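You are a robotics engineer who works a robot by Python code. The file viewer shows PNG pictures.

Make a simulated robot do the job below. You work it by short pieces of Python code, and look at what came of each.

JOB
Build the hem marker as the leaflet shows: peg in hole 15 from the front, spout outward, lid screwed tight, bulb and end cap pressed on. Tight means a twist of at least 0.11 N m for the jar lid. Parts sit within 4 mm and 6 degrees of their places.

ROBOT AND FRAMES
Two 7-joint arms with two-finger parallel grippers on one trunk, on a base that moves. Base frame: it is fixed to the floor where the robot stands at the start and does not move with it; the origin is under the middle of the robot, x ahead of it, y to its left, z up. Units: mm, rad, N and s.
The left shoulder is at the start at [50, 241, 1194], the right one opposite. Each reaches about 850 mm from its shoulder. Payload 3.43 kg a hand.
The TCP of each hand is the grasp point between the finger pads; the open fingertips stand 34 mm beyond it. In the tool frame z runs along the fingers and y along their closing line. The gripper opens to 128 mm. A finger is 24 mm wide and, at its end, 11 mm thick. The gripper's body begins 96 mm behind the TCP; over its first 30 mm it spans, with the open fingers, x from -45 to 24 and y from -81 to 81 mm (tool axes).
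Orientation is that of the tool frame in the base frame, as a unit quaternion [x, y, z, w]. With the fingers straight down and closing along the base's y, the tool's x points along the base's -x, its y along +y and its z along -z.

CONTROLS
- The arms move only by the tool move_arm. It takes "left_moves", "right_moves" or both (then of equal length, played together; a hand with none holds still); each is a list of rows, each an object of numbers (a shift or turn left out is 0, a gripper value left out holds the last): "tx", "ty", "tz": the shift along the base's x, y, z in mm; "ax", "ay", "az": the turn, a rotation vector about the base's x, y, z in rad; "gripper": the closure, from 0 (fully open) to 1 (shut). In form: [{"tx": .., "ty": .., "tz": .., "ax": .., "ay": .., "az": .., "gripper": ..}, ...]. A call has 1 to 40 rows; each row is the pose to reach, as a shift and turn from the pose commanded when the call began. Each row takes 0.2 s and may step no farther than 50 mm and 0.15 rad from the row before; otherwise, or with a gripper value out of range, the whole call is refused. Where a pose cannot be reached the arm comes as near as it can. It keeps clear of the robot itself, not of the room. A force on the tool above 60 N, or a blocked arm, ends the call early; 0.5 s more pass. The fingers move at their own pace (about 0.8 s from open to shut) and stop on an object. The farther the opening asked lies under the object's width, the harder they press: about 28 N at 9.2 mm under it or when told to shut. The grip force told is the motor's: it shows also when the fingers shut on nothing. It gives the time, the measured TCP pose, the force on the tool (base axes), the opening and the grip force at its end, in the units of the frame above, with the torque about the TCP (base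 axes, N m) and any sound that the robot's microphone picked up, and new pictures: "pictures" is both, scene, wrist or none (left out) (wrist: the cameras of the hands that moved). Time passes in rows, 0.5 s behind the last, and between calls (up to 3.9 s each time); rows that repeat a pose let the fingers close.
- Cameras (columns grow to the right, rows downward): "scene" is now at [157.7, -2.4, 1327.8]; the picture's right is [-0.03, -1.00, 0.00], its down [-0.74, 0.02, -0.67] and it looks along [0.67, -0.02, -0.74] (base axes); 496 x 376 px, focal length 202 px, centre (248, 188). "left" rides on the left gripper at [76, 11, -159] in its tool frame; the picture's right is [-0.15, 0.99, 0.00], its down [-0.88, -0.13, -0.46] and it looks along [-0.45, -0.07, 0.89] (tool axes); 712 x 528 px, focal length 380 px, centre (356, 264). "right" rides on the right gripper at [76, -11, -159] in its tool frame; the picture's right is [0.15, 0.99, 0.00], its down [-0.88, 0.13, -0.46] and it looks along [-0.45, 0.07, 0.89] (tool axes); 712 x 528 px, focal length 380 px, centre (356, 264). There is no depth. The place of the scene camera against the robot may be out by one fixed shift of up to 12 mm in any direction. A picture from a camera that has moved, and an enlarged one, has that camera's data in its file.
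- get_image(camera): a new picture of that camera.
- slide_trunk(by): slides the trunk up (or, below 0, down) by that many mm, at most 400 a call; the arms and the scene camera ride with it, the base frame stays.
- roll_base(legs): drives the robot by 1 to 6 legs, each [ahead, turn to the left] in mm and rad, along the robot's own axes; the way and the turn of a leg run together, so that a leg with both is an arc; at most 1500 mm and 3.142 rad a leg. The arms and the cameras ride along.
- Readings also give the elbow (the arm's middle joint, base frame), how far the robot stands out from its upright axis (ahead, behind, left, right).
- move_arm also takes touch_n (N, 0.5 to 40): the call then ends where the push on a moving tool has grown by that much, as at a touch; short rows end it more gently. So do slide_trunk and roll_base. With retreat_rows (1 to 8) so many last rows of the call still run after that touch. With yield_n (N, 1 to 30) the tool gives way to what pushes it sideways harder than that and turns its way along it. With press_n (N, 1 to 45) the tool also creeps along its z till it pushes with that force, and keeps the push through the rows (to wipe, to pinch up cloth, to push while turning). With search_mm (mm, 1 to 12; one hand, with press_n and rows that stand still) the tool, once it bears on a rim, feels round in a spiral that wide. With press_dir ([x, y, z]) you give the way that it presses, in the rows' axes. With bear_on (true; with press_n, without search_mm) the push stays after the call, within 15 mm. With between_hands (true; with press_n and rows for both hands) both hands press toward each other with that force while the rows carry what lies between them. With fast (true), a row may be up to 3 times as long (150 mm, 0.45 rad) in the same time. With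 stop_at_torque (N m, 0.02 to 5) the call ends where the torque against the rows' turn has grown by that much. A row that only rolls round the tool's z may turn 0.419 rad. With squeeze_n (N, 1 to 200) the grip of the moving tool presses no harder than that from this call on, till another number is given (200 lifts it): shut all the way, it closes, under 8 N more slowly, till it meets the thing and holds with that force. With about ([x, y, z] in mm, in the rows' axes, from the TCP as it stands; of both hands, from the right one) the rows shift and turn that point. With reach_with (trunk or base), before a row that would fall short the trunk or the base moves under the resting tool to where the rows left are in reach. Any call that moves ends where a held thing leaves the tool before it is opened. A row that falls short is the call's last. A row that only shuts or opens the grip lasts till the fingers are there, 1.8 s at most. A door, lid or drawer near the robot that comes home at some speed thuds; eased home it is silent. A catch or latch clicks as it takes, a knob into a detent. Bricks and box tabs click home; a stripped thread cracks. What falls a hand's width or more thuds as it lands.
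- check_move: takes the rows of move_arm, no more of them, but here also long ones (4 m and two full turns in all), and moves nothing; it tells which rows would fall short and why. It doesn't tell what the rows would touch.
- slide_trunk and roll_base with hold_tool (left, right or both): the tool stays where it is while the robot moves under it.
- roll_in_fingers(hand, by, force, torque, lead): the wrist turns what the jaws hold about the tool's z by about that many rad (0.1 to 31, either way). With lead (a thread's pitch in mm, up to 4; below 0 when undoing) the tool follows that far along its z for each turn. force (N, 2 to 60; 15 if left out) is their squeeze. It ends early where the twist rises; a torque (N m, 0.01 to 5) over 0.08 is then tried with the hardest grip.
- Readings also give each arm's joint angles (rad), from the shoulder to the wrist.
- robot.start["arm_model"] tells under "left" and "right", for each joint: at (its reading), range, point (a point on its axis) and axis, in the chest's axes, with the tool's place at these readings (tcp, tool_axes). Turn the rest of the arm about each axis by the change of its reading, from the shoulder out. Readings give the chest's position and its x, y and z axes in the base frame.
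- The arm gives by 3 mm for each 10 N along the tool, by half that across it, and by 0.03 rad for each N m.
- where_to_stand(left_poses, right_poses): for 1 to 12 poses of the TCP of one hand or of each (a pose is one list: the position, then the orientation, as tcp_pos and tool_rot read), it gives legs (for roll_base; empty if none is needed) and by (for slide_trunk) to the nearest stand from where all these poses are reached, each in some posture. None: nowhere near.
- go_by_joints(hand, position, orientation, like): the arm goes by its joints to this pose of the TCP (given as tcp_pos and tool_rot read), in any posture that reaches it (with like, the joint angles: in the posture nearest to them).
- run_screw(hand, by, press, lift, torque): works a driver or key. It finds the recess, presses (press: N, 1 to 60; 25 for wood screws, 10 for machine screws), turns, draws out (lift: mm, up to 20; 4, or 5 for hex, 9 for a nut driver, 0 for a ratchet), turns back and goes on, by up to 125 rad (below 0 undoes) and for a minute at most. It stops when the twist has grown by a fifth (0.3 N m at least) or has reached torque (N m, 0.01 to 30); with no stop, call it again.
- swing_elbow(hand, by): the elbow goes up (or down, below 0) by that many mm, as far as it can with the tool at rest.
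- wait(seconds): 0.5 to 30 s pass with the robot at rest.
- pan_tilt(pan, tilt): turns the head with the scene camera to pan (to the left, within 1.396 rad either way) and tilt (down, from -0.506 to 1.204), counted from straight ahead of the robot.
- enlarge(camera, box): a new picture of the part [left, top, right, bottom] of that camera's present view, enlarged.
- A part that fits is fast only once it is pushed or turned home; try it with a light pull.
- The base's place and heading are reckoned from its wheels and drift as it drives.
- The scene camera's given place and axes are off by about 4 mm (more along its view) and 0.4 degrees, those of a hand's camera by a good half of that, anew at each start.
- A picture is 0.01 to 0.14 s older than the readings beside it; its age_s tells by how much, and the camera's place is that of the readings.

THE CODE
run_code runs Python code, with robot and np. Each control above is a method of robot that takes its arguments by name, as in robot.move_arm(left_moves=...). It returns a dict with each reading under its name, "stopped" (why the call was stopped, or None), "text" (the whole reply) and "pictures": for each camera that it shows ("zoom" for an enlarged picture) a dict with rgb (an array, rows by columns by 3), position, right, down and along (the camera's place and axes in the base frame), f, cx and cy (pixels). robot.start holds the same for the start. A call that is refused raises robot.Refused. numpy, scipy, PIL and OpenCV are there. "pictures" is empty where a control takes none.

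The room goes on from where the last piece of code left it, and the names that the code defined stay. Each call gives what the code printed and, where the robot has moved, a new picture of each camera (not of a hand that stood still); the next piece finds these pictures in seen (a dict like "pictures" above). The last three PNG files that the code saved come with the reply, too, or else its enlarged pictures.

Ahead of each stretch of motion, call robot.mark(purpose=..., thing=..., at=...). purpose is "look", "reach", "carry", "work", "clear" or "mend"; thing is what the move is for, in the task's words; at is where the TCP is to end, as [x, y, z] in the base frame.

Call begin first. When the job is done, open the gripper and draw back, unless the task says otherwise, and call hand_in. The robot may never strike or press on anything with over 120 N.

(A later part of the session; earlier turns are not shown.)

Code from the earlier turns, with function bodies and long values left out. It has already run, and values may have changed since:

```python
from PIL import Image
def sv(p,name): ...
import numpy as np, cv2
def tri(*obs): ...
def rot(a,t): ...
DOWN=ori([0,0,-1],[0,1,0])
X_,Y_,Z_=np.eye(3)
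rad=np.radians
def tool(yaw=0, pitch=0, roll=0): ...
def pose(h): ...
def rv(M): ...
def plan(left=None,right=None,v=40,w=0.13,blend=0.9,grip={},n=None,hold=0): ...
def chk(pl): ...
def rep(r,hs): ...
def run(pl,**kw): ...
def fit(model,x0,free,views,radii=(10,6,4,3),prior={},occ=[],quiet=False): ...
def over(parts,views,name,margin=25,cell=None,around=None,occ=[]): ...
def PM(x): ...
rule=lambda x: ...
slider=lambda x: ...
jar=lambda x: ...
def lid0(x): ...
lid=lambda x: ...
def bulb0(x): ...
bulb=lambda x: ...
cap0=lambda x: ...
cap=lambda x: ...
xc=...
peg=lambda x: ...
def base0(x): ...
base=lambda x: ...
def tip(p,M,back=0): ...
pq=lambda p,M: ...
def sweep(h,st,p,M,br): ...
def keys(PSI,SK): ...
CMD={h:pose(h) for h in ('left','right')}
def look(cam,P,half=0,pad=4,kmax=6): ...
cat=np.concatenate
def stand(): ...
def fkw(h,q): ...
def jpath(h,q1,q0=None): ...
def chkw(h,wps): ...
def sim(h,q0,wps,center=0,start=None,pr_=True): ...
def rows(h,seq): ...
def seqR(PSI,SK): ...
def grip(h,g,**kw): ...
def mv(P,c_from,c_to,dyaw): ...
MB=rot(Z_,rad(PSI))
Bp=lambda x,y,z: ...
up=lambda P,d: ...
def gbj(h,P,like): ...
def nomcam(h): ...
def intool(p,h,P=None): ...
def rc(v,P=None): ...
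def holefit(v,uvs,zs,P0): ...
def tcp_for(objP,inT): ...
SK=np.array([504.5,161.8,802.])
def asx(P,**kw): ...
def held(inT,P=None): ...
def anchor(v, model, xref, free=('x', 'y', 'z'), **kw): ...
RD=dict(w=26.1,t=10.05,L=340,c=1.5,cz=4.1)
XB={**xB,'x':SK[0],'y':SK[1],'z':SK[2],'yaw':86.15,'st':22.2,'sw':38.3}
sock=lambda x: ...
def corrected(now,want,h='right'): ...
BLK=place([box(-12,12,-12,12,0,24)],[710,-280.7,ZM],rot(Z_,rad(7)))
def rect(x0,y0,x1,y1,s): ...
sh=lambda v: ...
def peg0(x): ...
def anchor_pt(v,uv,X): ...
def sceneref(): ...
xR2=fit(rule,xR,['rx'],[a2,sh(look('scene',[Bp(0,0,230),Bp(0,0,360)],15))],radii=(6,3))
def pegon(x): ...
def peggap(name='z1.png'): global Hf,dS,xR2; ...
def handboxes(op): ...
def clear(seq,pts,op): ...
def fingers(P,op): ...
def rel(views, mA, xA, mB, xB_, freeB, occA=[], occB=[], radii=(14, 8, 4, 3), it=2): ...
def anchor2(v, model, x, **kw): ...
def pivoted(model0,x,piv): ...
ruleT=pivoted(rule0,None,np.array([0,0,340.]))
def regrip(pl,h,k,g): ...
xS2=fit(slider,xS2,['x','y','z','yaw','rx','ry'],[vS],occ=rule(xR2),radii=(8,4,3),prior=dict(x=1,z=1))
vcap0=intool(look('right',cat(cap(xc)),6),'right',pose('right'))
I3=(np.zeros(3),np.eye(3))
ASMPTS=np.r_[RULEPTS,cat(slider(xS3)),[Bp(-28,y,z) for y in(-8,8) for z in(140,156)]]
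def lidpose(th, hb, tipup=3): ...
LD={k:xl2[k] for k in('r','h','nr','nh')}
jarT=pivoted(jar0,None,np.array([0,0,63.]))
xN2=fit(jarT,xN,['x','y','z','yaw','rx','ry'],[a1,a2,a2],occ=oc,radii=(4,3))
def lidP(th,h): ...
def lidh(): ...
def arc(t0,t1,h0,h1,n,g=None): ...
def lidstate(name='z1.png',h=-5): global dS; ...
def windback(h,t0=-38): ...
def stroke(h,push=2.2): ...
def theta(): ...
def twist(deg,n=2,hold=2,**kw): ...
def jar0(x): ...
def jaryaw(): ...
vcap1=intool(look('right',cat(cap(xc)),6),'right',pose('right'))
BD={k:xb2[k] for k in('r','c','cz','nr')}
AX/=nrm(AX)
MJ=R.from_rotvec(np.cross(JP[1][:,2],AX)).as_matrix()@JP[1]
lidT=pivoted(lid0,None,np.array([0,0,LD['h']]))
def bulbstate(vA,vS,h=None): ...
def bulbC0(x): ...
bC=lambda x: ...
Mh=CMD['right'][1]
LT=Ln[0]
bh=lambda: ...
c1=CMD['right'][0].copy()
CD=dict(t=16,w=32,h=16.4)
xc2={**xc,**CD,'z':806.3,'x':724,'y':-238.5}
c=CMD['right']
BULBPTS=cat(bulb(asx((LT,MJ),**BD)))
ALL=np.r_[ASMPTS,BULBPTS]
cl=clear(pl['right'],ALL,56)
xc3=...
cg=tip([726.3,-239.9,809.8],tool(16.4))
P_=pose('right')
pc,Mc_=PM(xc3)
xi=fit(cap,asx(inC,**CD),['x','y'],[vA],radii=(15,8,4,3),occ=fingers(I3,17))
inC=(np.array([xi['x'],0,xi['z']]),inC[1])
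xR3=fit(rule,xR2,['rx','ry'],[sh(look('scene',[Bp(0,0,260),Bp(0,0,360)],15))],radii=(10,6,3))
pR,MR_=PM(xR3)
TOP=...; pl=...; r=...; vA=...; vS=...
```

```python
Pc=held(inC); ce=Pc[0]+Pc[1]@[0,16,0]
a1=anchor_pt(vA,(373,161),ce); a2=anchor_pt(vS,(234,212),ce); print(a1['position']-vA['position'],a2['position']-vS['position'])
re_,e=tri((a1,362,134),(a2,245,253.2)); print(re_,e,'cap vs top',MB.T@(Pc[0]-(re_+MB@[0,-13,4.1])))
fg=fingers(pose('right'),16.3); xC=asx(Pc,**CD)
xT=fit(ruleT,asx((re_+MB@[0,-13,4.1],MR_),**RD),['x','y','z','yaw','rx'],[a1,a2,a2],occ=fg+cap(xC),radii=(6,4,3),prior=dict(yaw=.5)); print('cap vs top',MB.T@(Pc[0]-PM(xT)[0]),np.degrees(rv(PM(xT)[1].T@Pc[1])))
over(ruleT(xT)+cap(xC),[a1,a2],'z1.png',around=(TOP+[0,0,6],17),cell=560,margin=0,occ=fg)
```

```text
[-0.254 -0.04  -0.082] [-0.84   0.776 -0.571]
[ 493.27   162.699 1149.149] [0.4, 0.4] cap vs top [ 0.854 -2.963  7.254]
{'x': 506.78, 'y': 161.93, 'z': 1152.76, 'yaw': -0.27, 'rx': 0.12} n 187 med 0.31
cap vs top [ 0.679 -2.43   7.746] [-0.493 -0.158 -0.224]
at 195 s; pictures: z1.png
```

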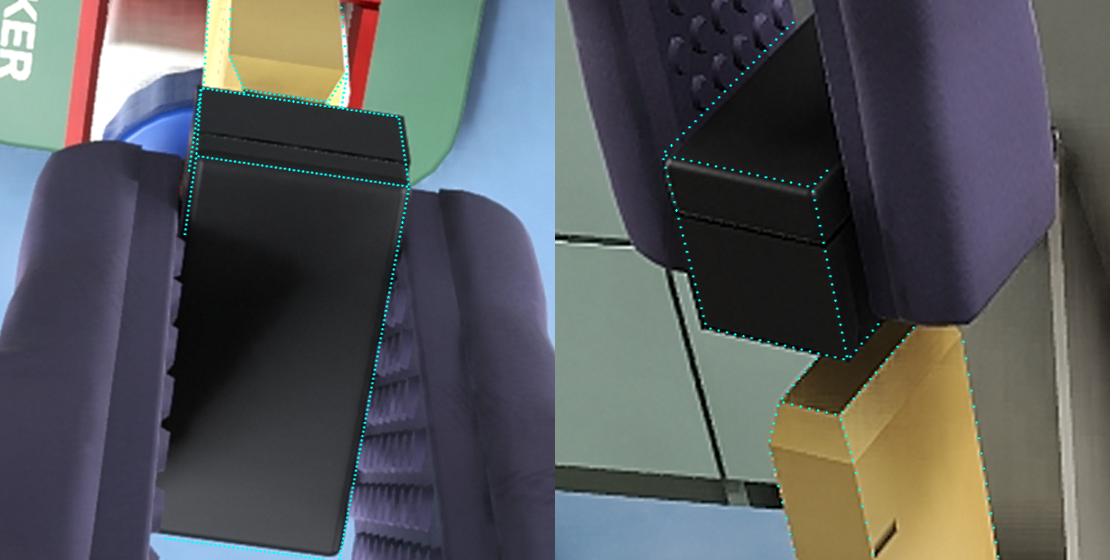

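```python
TP=PM(xT); axr=TP[1][:,2]; C1=corrected(Pc,(TP[0]+axr*3,TP[1])); ch_=lambda:(TP[1].T@(held(inC)[0]-TP[0])).round(1)
robot.mark(purpose='work',thing='end cap, pressed on',at=(C1[0]-axr*15).round().tolist())
r=run(plan(right=[C1,(C1[0]-axr*15,C1[1])],v=3.5,blend=.3),touch_n=10); print(ch_())
vS=look('scene',[TOP-[0,0,25],TOP+[0,0,10]],18); sv(vS,'z2.png')
```

```text
t 197.1 stopped: None chest [136.0, 0.5, 1192.9]
  right [ 506.9  162.9 1179.8] err [-0.3  1.1  2.3] [ 0.1  0.1 -0. ] F [-0.6, 0.2, 5.5] M [0.01, -0.01, 0.01] open 16.3 grip 28.1 q [2.103, 0.019, -1.527, 1.295, 2.084, -1.752, 1.681]
  > right joints allow a turn about the tool's z of: [1.745, -4.712]
[ 1.   1.  -9.8]
at 197 s; pictures: scene, right, z2.png
```

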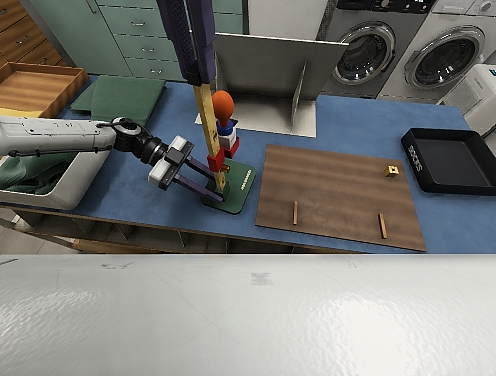

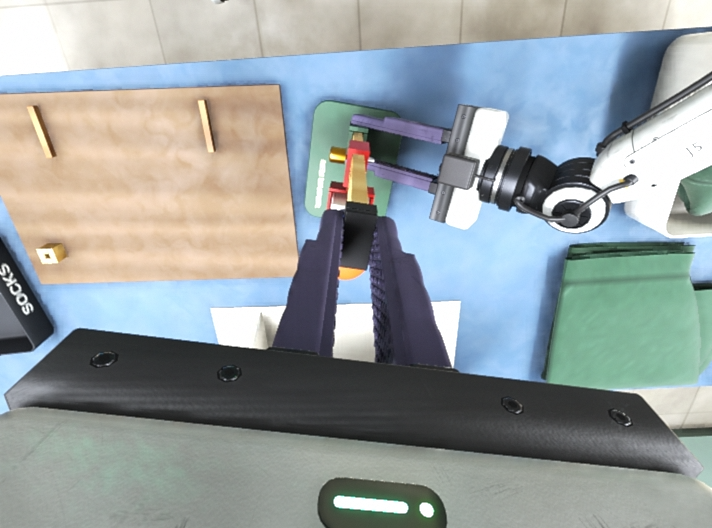

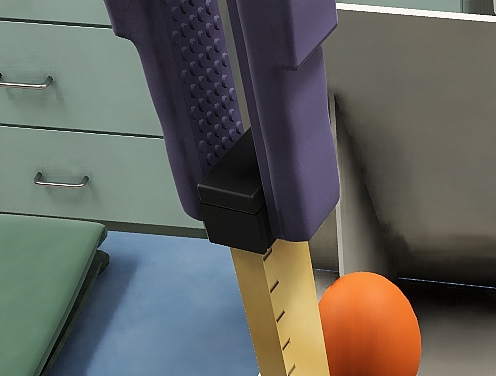

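```python
r=run(plan(right=[(C1[0]-axr*21,C1[1])],n=3),touch_n=20); print(ch_())
vdn=look('scene',[TOP-[0,0,25],TOP+[0,0,10]],18); sv(vdn,'z2.png')
```

```text
t 198.0 stopped: None chest [136.4, -0.8, 1193.2]
  right [ 505.6  161.8 1179.8] err [-1.5  0.   8.3] [ 0.5 -0.3 -0. ] F [-0.8, -0.4, 15.7] M [0.0, 0.02, 0.0] open 16.3 grip 28.0 q [2.1, 0.024, -1.527, 1.304, 2.079, -1.747, 1.684]
  > right joints allow a turn about the tool's z of: [1.745, -4.712]
  > heard: snap
[ 0.   2.  -9.8]
at 198 s; pictures: scene, z2.png
```

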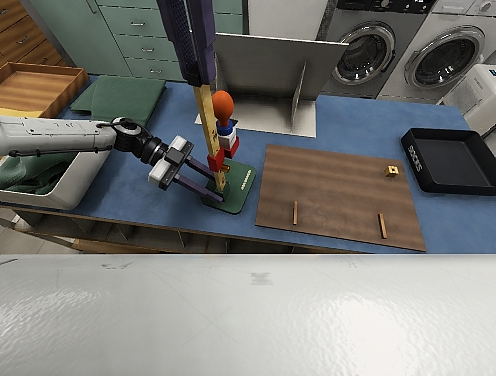

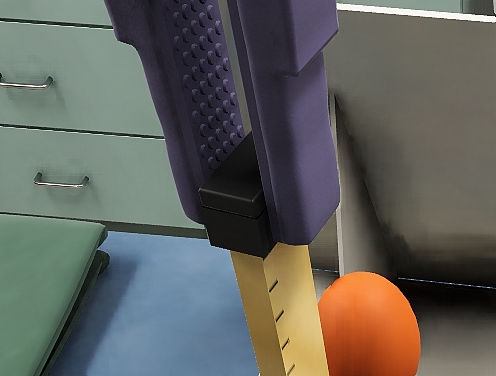

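```python
r=run(plan(right=[(C1[0]-axr*9.8,C1[1])],n=3)); print(ch_())
vup=look('scene',[TOP-[0,0,25],TOP+[0,0,10]],18)
Image.fromarray(np.hstack([cv2.resize(v['rgb'][130:376,170:390],None,fx=2.5,fy=2.5,interpolation=cv2.INTER_CUBIC) for v in(vdn,vup)])).save('z2.png')
```

```text
t 198.9 stopped: None chest [137.0, -0.7, 1193.2]
  right [ 507.2  163.4 1183.3] err [-0.1  1.6  0.6] [ 0.1 -0.   0.1] F [-0.1, 0.6, -1.6] M [0.06, 0.01, 0.0] open 16.3 grip 28.0 q [2.105, 0.016, -1.52, 1.283, 2.082, -1.763, 1.676]
  > right joints allow a turn about the tool's z of: [1.745, -4.712]
[ 1.5  0.7 -6.3]
at 199 s; pictures: scene, right, z2.png
```

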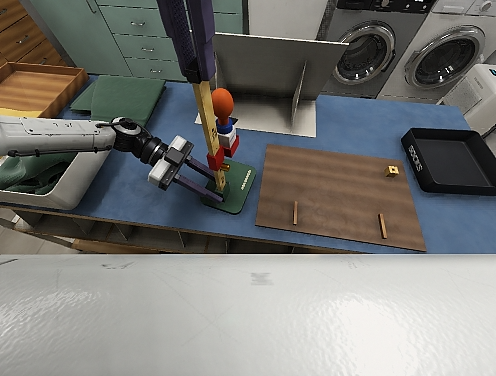

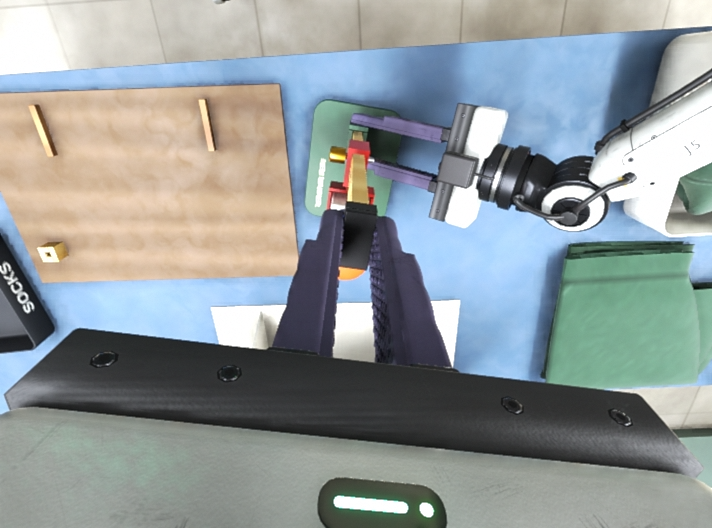

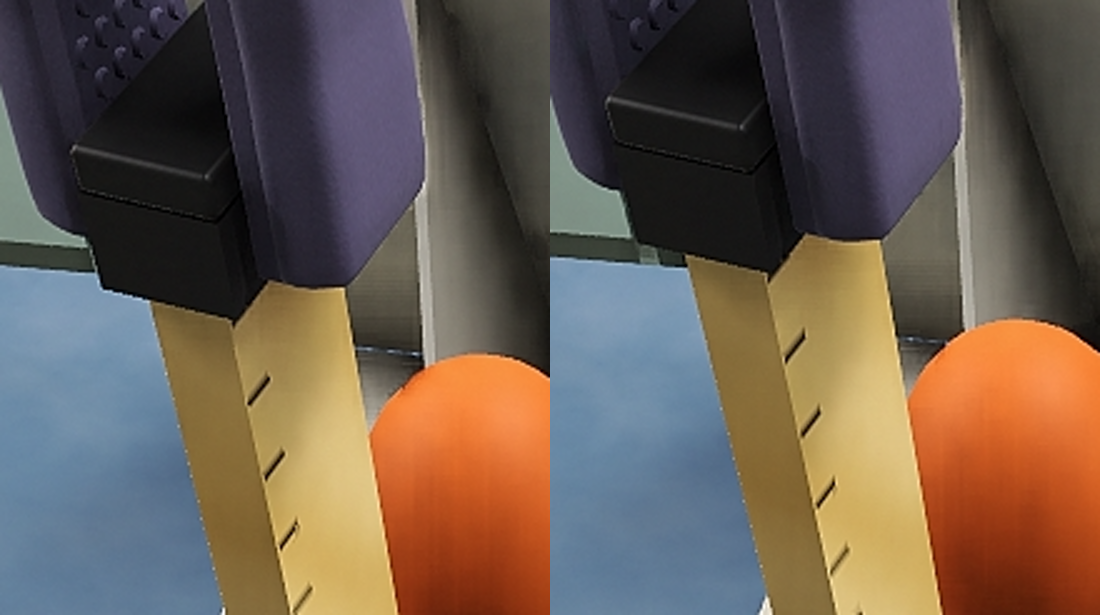

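```python
r=run(plan(right=[(C1[0]-axr*18,C1[1])],n=3),touch_n=15); print(ch_())
end=(np.array([540,-10,1185.]),tool(40,25))
robot.mark(purpose='clear',thing='end cap',at=end[0].tolist())
r=run({'right':[(C1[0]-axr*14,C1[1],None),(C1[0]-axr*14,C1[1],45)]})
pl=regrip(plan(right=[(C1[0]+[0,0,26],C1[1]),(C1[0]+[8,-60,26],C1[1]),end],v=36,blend=.6),'right',5,100); chk(pl); print(clear(pl['right'],np.r_[ALL,cat(cap(asx((TP[0]-axr*11,TP[1]),**CD)))],45))
r=run(pl); rep(r,['left'])
dS=sceneref(); sv(look('scene',[Bp(0,0,40),Bp(0,-70,360)],26),'z1.png'); sv(look('right',[Bp(0,0,130),Bp(0,-70,290)],26),'z2.png'); peggap('z3.png')
```

```text
t 199.9 stopped: None chest [136.5, -0.8, 1193.6]
  right [ 506.5  163.2 1178.7] err [-0.6  1.4  4.2] [ 0.3 -0.  -0. ] F [-0.6, 1.1, 9.0] M [0.01, 0.04, 0.0] open 16.3 grip 28.4 q [2.096, 0.021, -1.522, 1.299, 2.075, -1.754, 1.684]
  > right joints allow a turn about the tool's z of: [1.745, -4.712]
[  1.3   1.3 -10.9]
t 200.8 stopped: None chest [136.9, -0.7, 1193.4]
  right [ 506.8  161.9 1178.9] err [-0.4  0.1  0.4] [ 0.1 -0.  -0. ] F [0.1, 0.6, -0.2] M [0.0, 0.0, 0.01] open 44.7 grip 0.0 q [2.096, 0.024, -1.52, 1.302, 2.077, -1.756, 1.686]
  > right joints allow a turn about the tool's z of: [1.745, -4.712]
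every row is in reach
{'f+tip': 14.8, 'f-tip': 15.2, 'f+': 31.9, 'f-': 32.2, 'bar': 129.5, 'body': 159.5, 'cam': 182.1, 'arm': 203.5, 'wrist': 193.5}
t 203.6 stopped: None chest [136.9, -0.8, 1192.7]
  right [ 538.8  -10.5 1183.9] err [-1.2 -0.5 -1.1] [-0.   0.3  0.2] F [0.8, 0.7, 0.1] M [-0.02, -0.01, 0.01] open 100.2 grip 0.1 q [2.07, 0.78, -1.344, 2.131, 1.827, -1.609, 1.0]
  > right joints allow a turn about the tool's z of: [2.094, -4.014]
t 203.6 stopped: None chest [136.9, -0.8, 1192.7]
  left [505.9 187.9 844.6] err [-0.8  1.7  1.6] [-0.4 -0.1 -0.3] F [-0.9, -1.2, -15.4] M [0.31, 0.33, -0.04] open 38.3 grip 27.9 q [1.386, 0.712, -2.059, 1.436, -0.309, 0.946, 1.136]
  > right joints allow a turn about the tool's z of: [2.094, -4.014]
{'rx': 0.21} n 266 med 0.53
{'gap': 5.32} n 72 med 0.52
at 204 s; pictures: scene, right, z1.png, z2.png, z3.png
```

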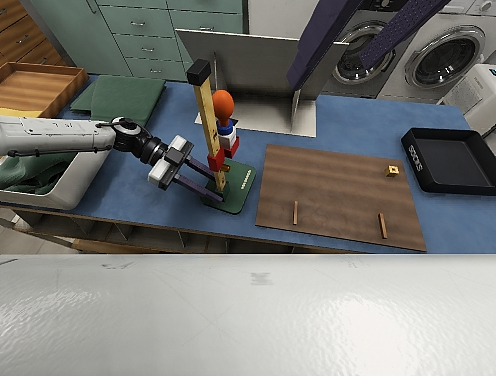

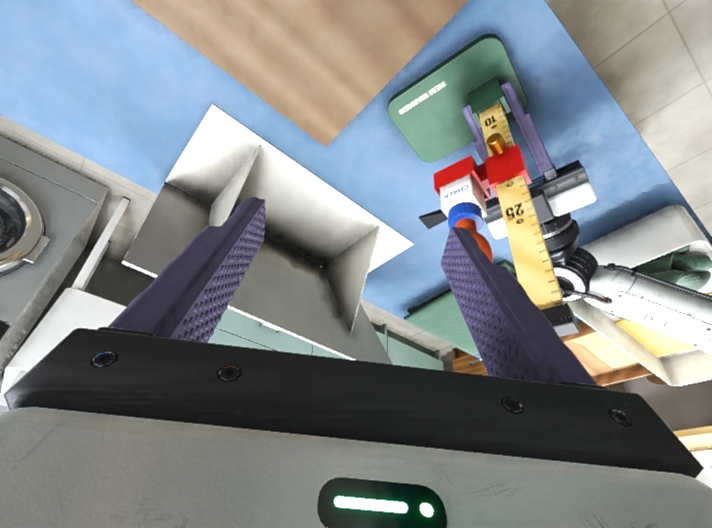

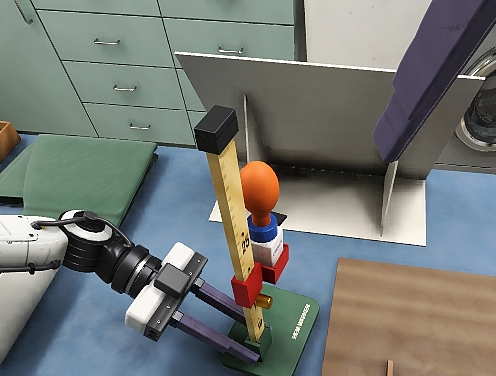

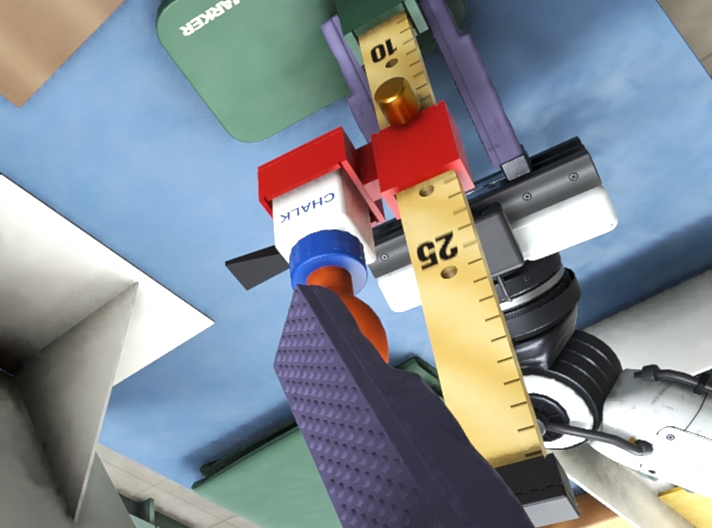

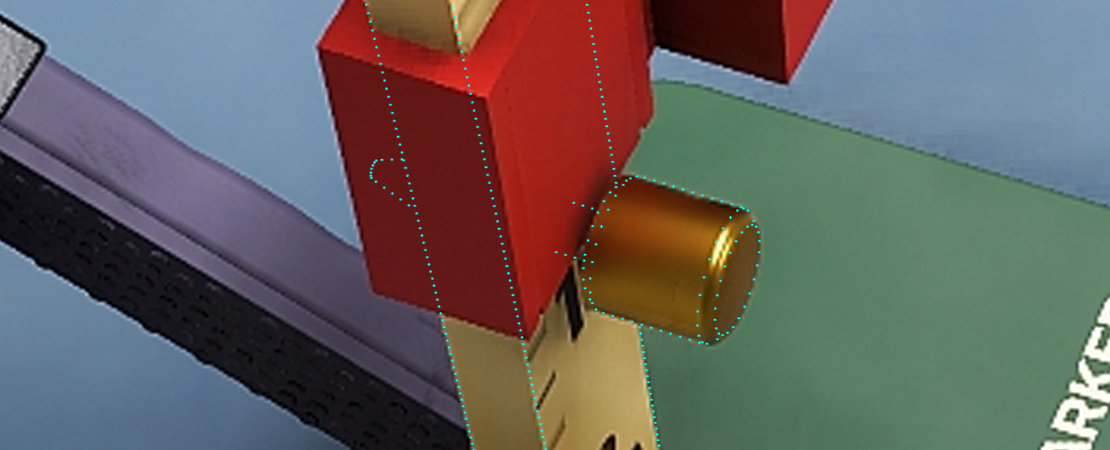

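```python
c=CMD['left']; endL=(c[0]-c[1][:,2]*100+[0,0,40],c[1])
robot.mark(purpose='clear',thing='hem marker base',at=endL[0].round().tolist())
r=run({'left':[(c[0]+[0,0,-3.5],c[1],None),(c[0]+[0,0,-2],c[1],70)]})
pl=plan(left=[(c[0]-c[1][:,2]*55,c[1]),endL],v=30,grip={'left':100}); chk(pl); print(clear(pl['left'],np.r_[ALL,[Bp(19,0,148)]],80)); r=run(pl)
xBf={**XB,'rx':0,'ry':0}; vS=look('scene',cat(base(xBf))); xBf=fit(base,xBf,['x','y','yaw'],[vS],radii=(10,6,3),occ=rule(xR2)+slider(xS2))
dS=sceneref(); vS1=sh(look('scene',[Bp(0,0,140),LT+[40,0,20]],26)); vS2=sh(look('scene',[Bp(0,0,250),Bp(0,0,360)],18)); vS3=sh(look('scene',Bp(0,0,80),35)); vR=look('right',[Bp(0,0,130),LT+[40,0,0]],26); vLf=look('left',Bp(0,0,85),30)
xRf=fit(rule,xR2,['rx','ry','yaw'],[vS1,vS2,vS3],occ=slider(xS2)+sock(XB)+cap(asx((TP[0]-axr*11,TP[1]),**CD)),radii=(10,6,3))
vRa=anchor2(vR,slider,xS2,occ=rule(xRf)+jarT(xN2),radii=(30,15,6,3))
xSf=fit(slider,xS2,['x','y','z','yaw','rx','ry'],[vS1,vRa],occ=rule(xRf)+jarT(xN2),radii=(8,4,3))
xJf=fit(jarT,xN2,['x','y','z','yaw','rx','ry'],[vS1,vRa],occ=rule(xRf)+slider(xSf)+lidT(asx((LT,MJ),**LD))+bulb(asx((LT,MJ),**BD)),radii=(16,8,4,3))
for n,x_ in(('rule',xRf),('holder',xSf),('jar top',xJf)): print(n,(MB.T@(PM(x_)[0]-SK)).round(1),np.degrees(rv(MB.T@PM(x_)[1])).round(1))
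over(slider(xSf)+jarT(xJf)+rule(xRf),[vS1,vRa],'z1.png',cell=560); sv(vLf,'z2.png'); sv(look('scene',[Bp(0,0,0),Bp(0,-90,360)],40),'z3.png')
```

```text
t 204.7 stopped: None chest [135.8, -0.9, 1192.2]
  left [504.1 186.8 843.9] err [-2.6  0.6  2.9] [-0.6 -0.2 -0.2] F [0.2, 0.2, -0.3] M [0.01, -0.01, -0.01] open 70.6 grip 0.1 q [1.379, 0.709, -2.058, 1.429, -0.309, 0.946, 1.134]
  > left joints allow a turn about the tool's z of: [4.538, -2.094]
every row is in reach
{'f+tip': 32.5, 'f-tip': 31.6, 'f+': 33.6, 'f-': 32.8, 'bar': 73.9, 'body': 97.2, 'cam': 179.8, 'arm': 160.6, 'wrist': 127.1}
t 206.2 stopped: None chest [135.6, -0.8, 1192.1]
  left [511.1 273.2 936.6] err [-1.7  0.6  3.6] [-0.4 -0.2 -0.1] F [-0.1, 0.2, 0.6] M [0.01, -0.01, 0.0] open 100.2 grip 0.1 q [1.574, 0.878, -2.04, 1.41, -0.332, 1.215, 1.225]
  > left joints allow a turn about the tool's z of: [4.538, -1.92]
{'x': 503.03, 'y': 162.32, 'yaw': 85.92} n 293 med 0.46
{'rx': -0.44, 'ry': 1.42, 'yaw': -0.73} n 302 med 0.31
{'a': -1.83, 'b': -0.81} n 220 med 0.47
{'x': 504.57, 'y': 161.77, 'z': 952.38, 'yaw': 0.11, 'rx': 1.08, 'ry': 1.97} n 327 med 0.5
{'x': 556.28, 'y': 158.05, 'z': 1017.45, 'yaw': -0.87, 'rx': -1.66, 'ry': 0.48} n 191 med 0.61
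rule [-0.3  0.1 10.5] [ 1.4  0.5 -0.7]
holder [ -0.   -0.1 150.4] [ 2.  -0.9  0.1]
jar top [ -0.1 -51.9 215.4] [ 2.   1.2 -0.6]
at 206 s; pictures: scene, left, z1.png, z2.png, z3.png
```

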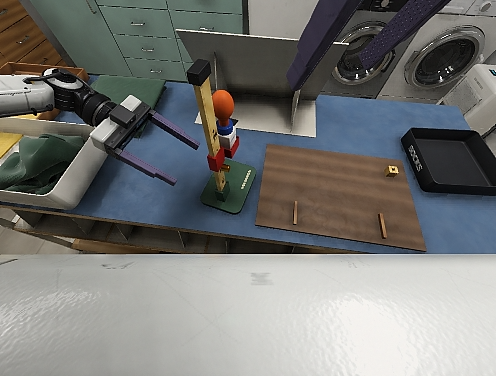

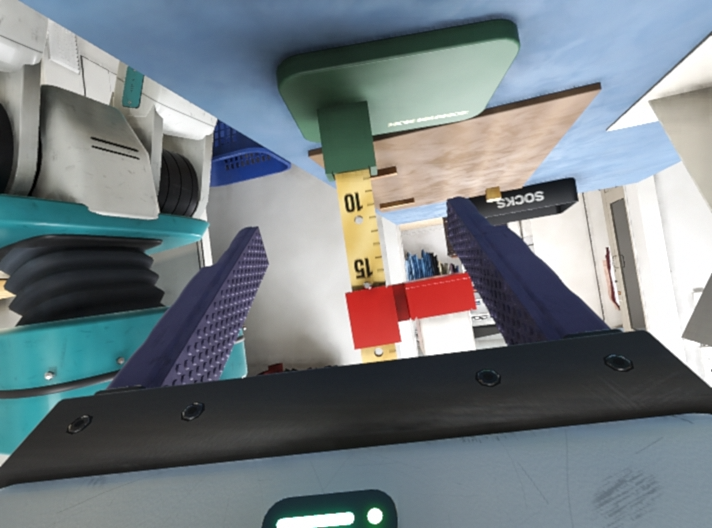

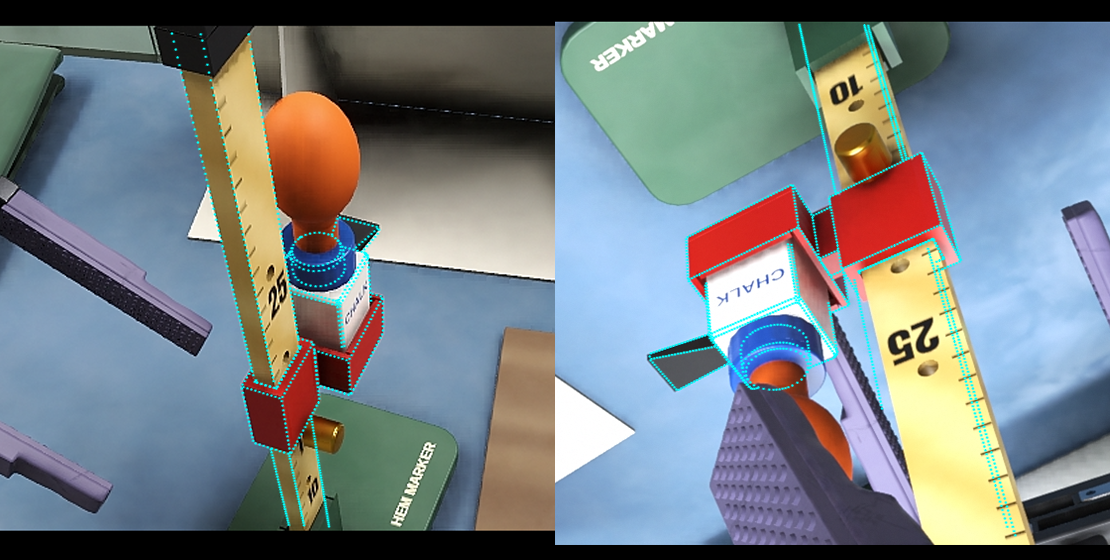

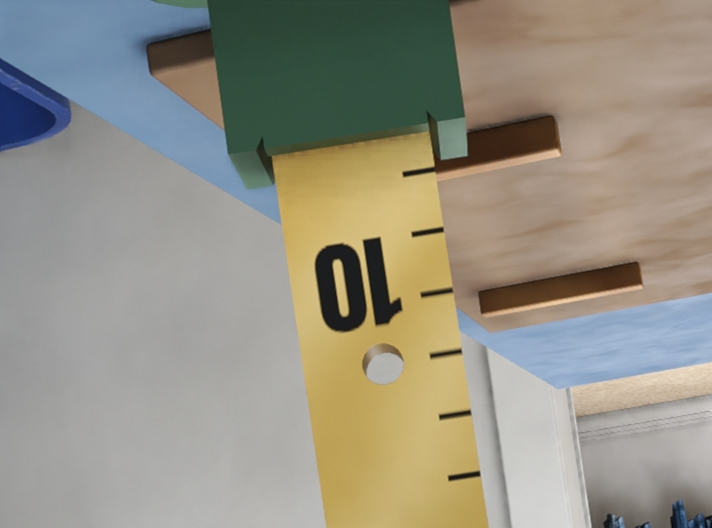

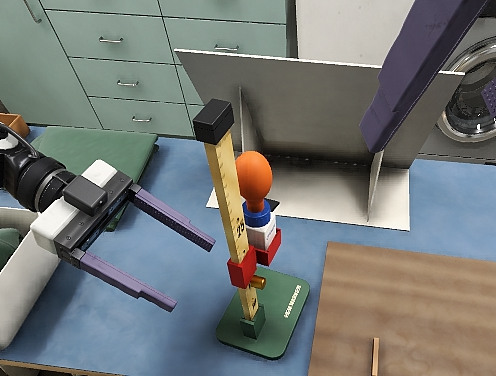

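```python
v=look('left',[Bp(0,0,135),Bp(0,-60,195)],18); Image.fromarray(v['rgb'][::-1,::-1]).save('z1.png')
```

```text
at 206 s; pictures: z1.png
```

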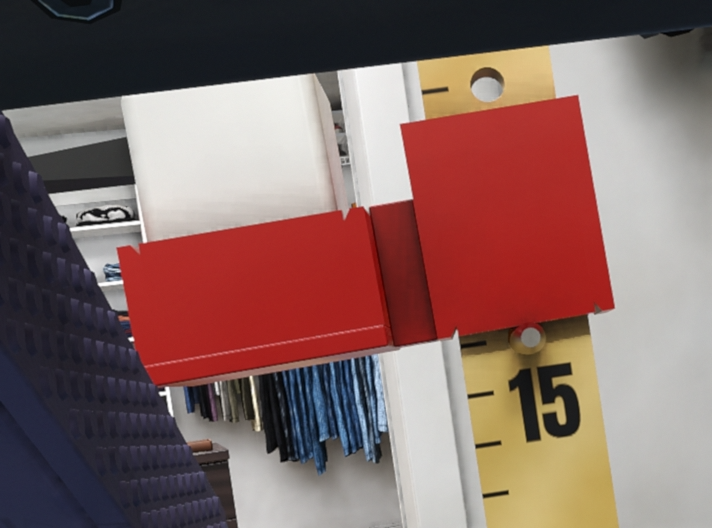

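Request:
hand_in()

```text
Handed in.
```

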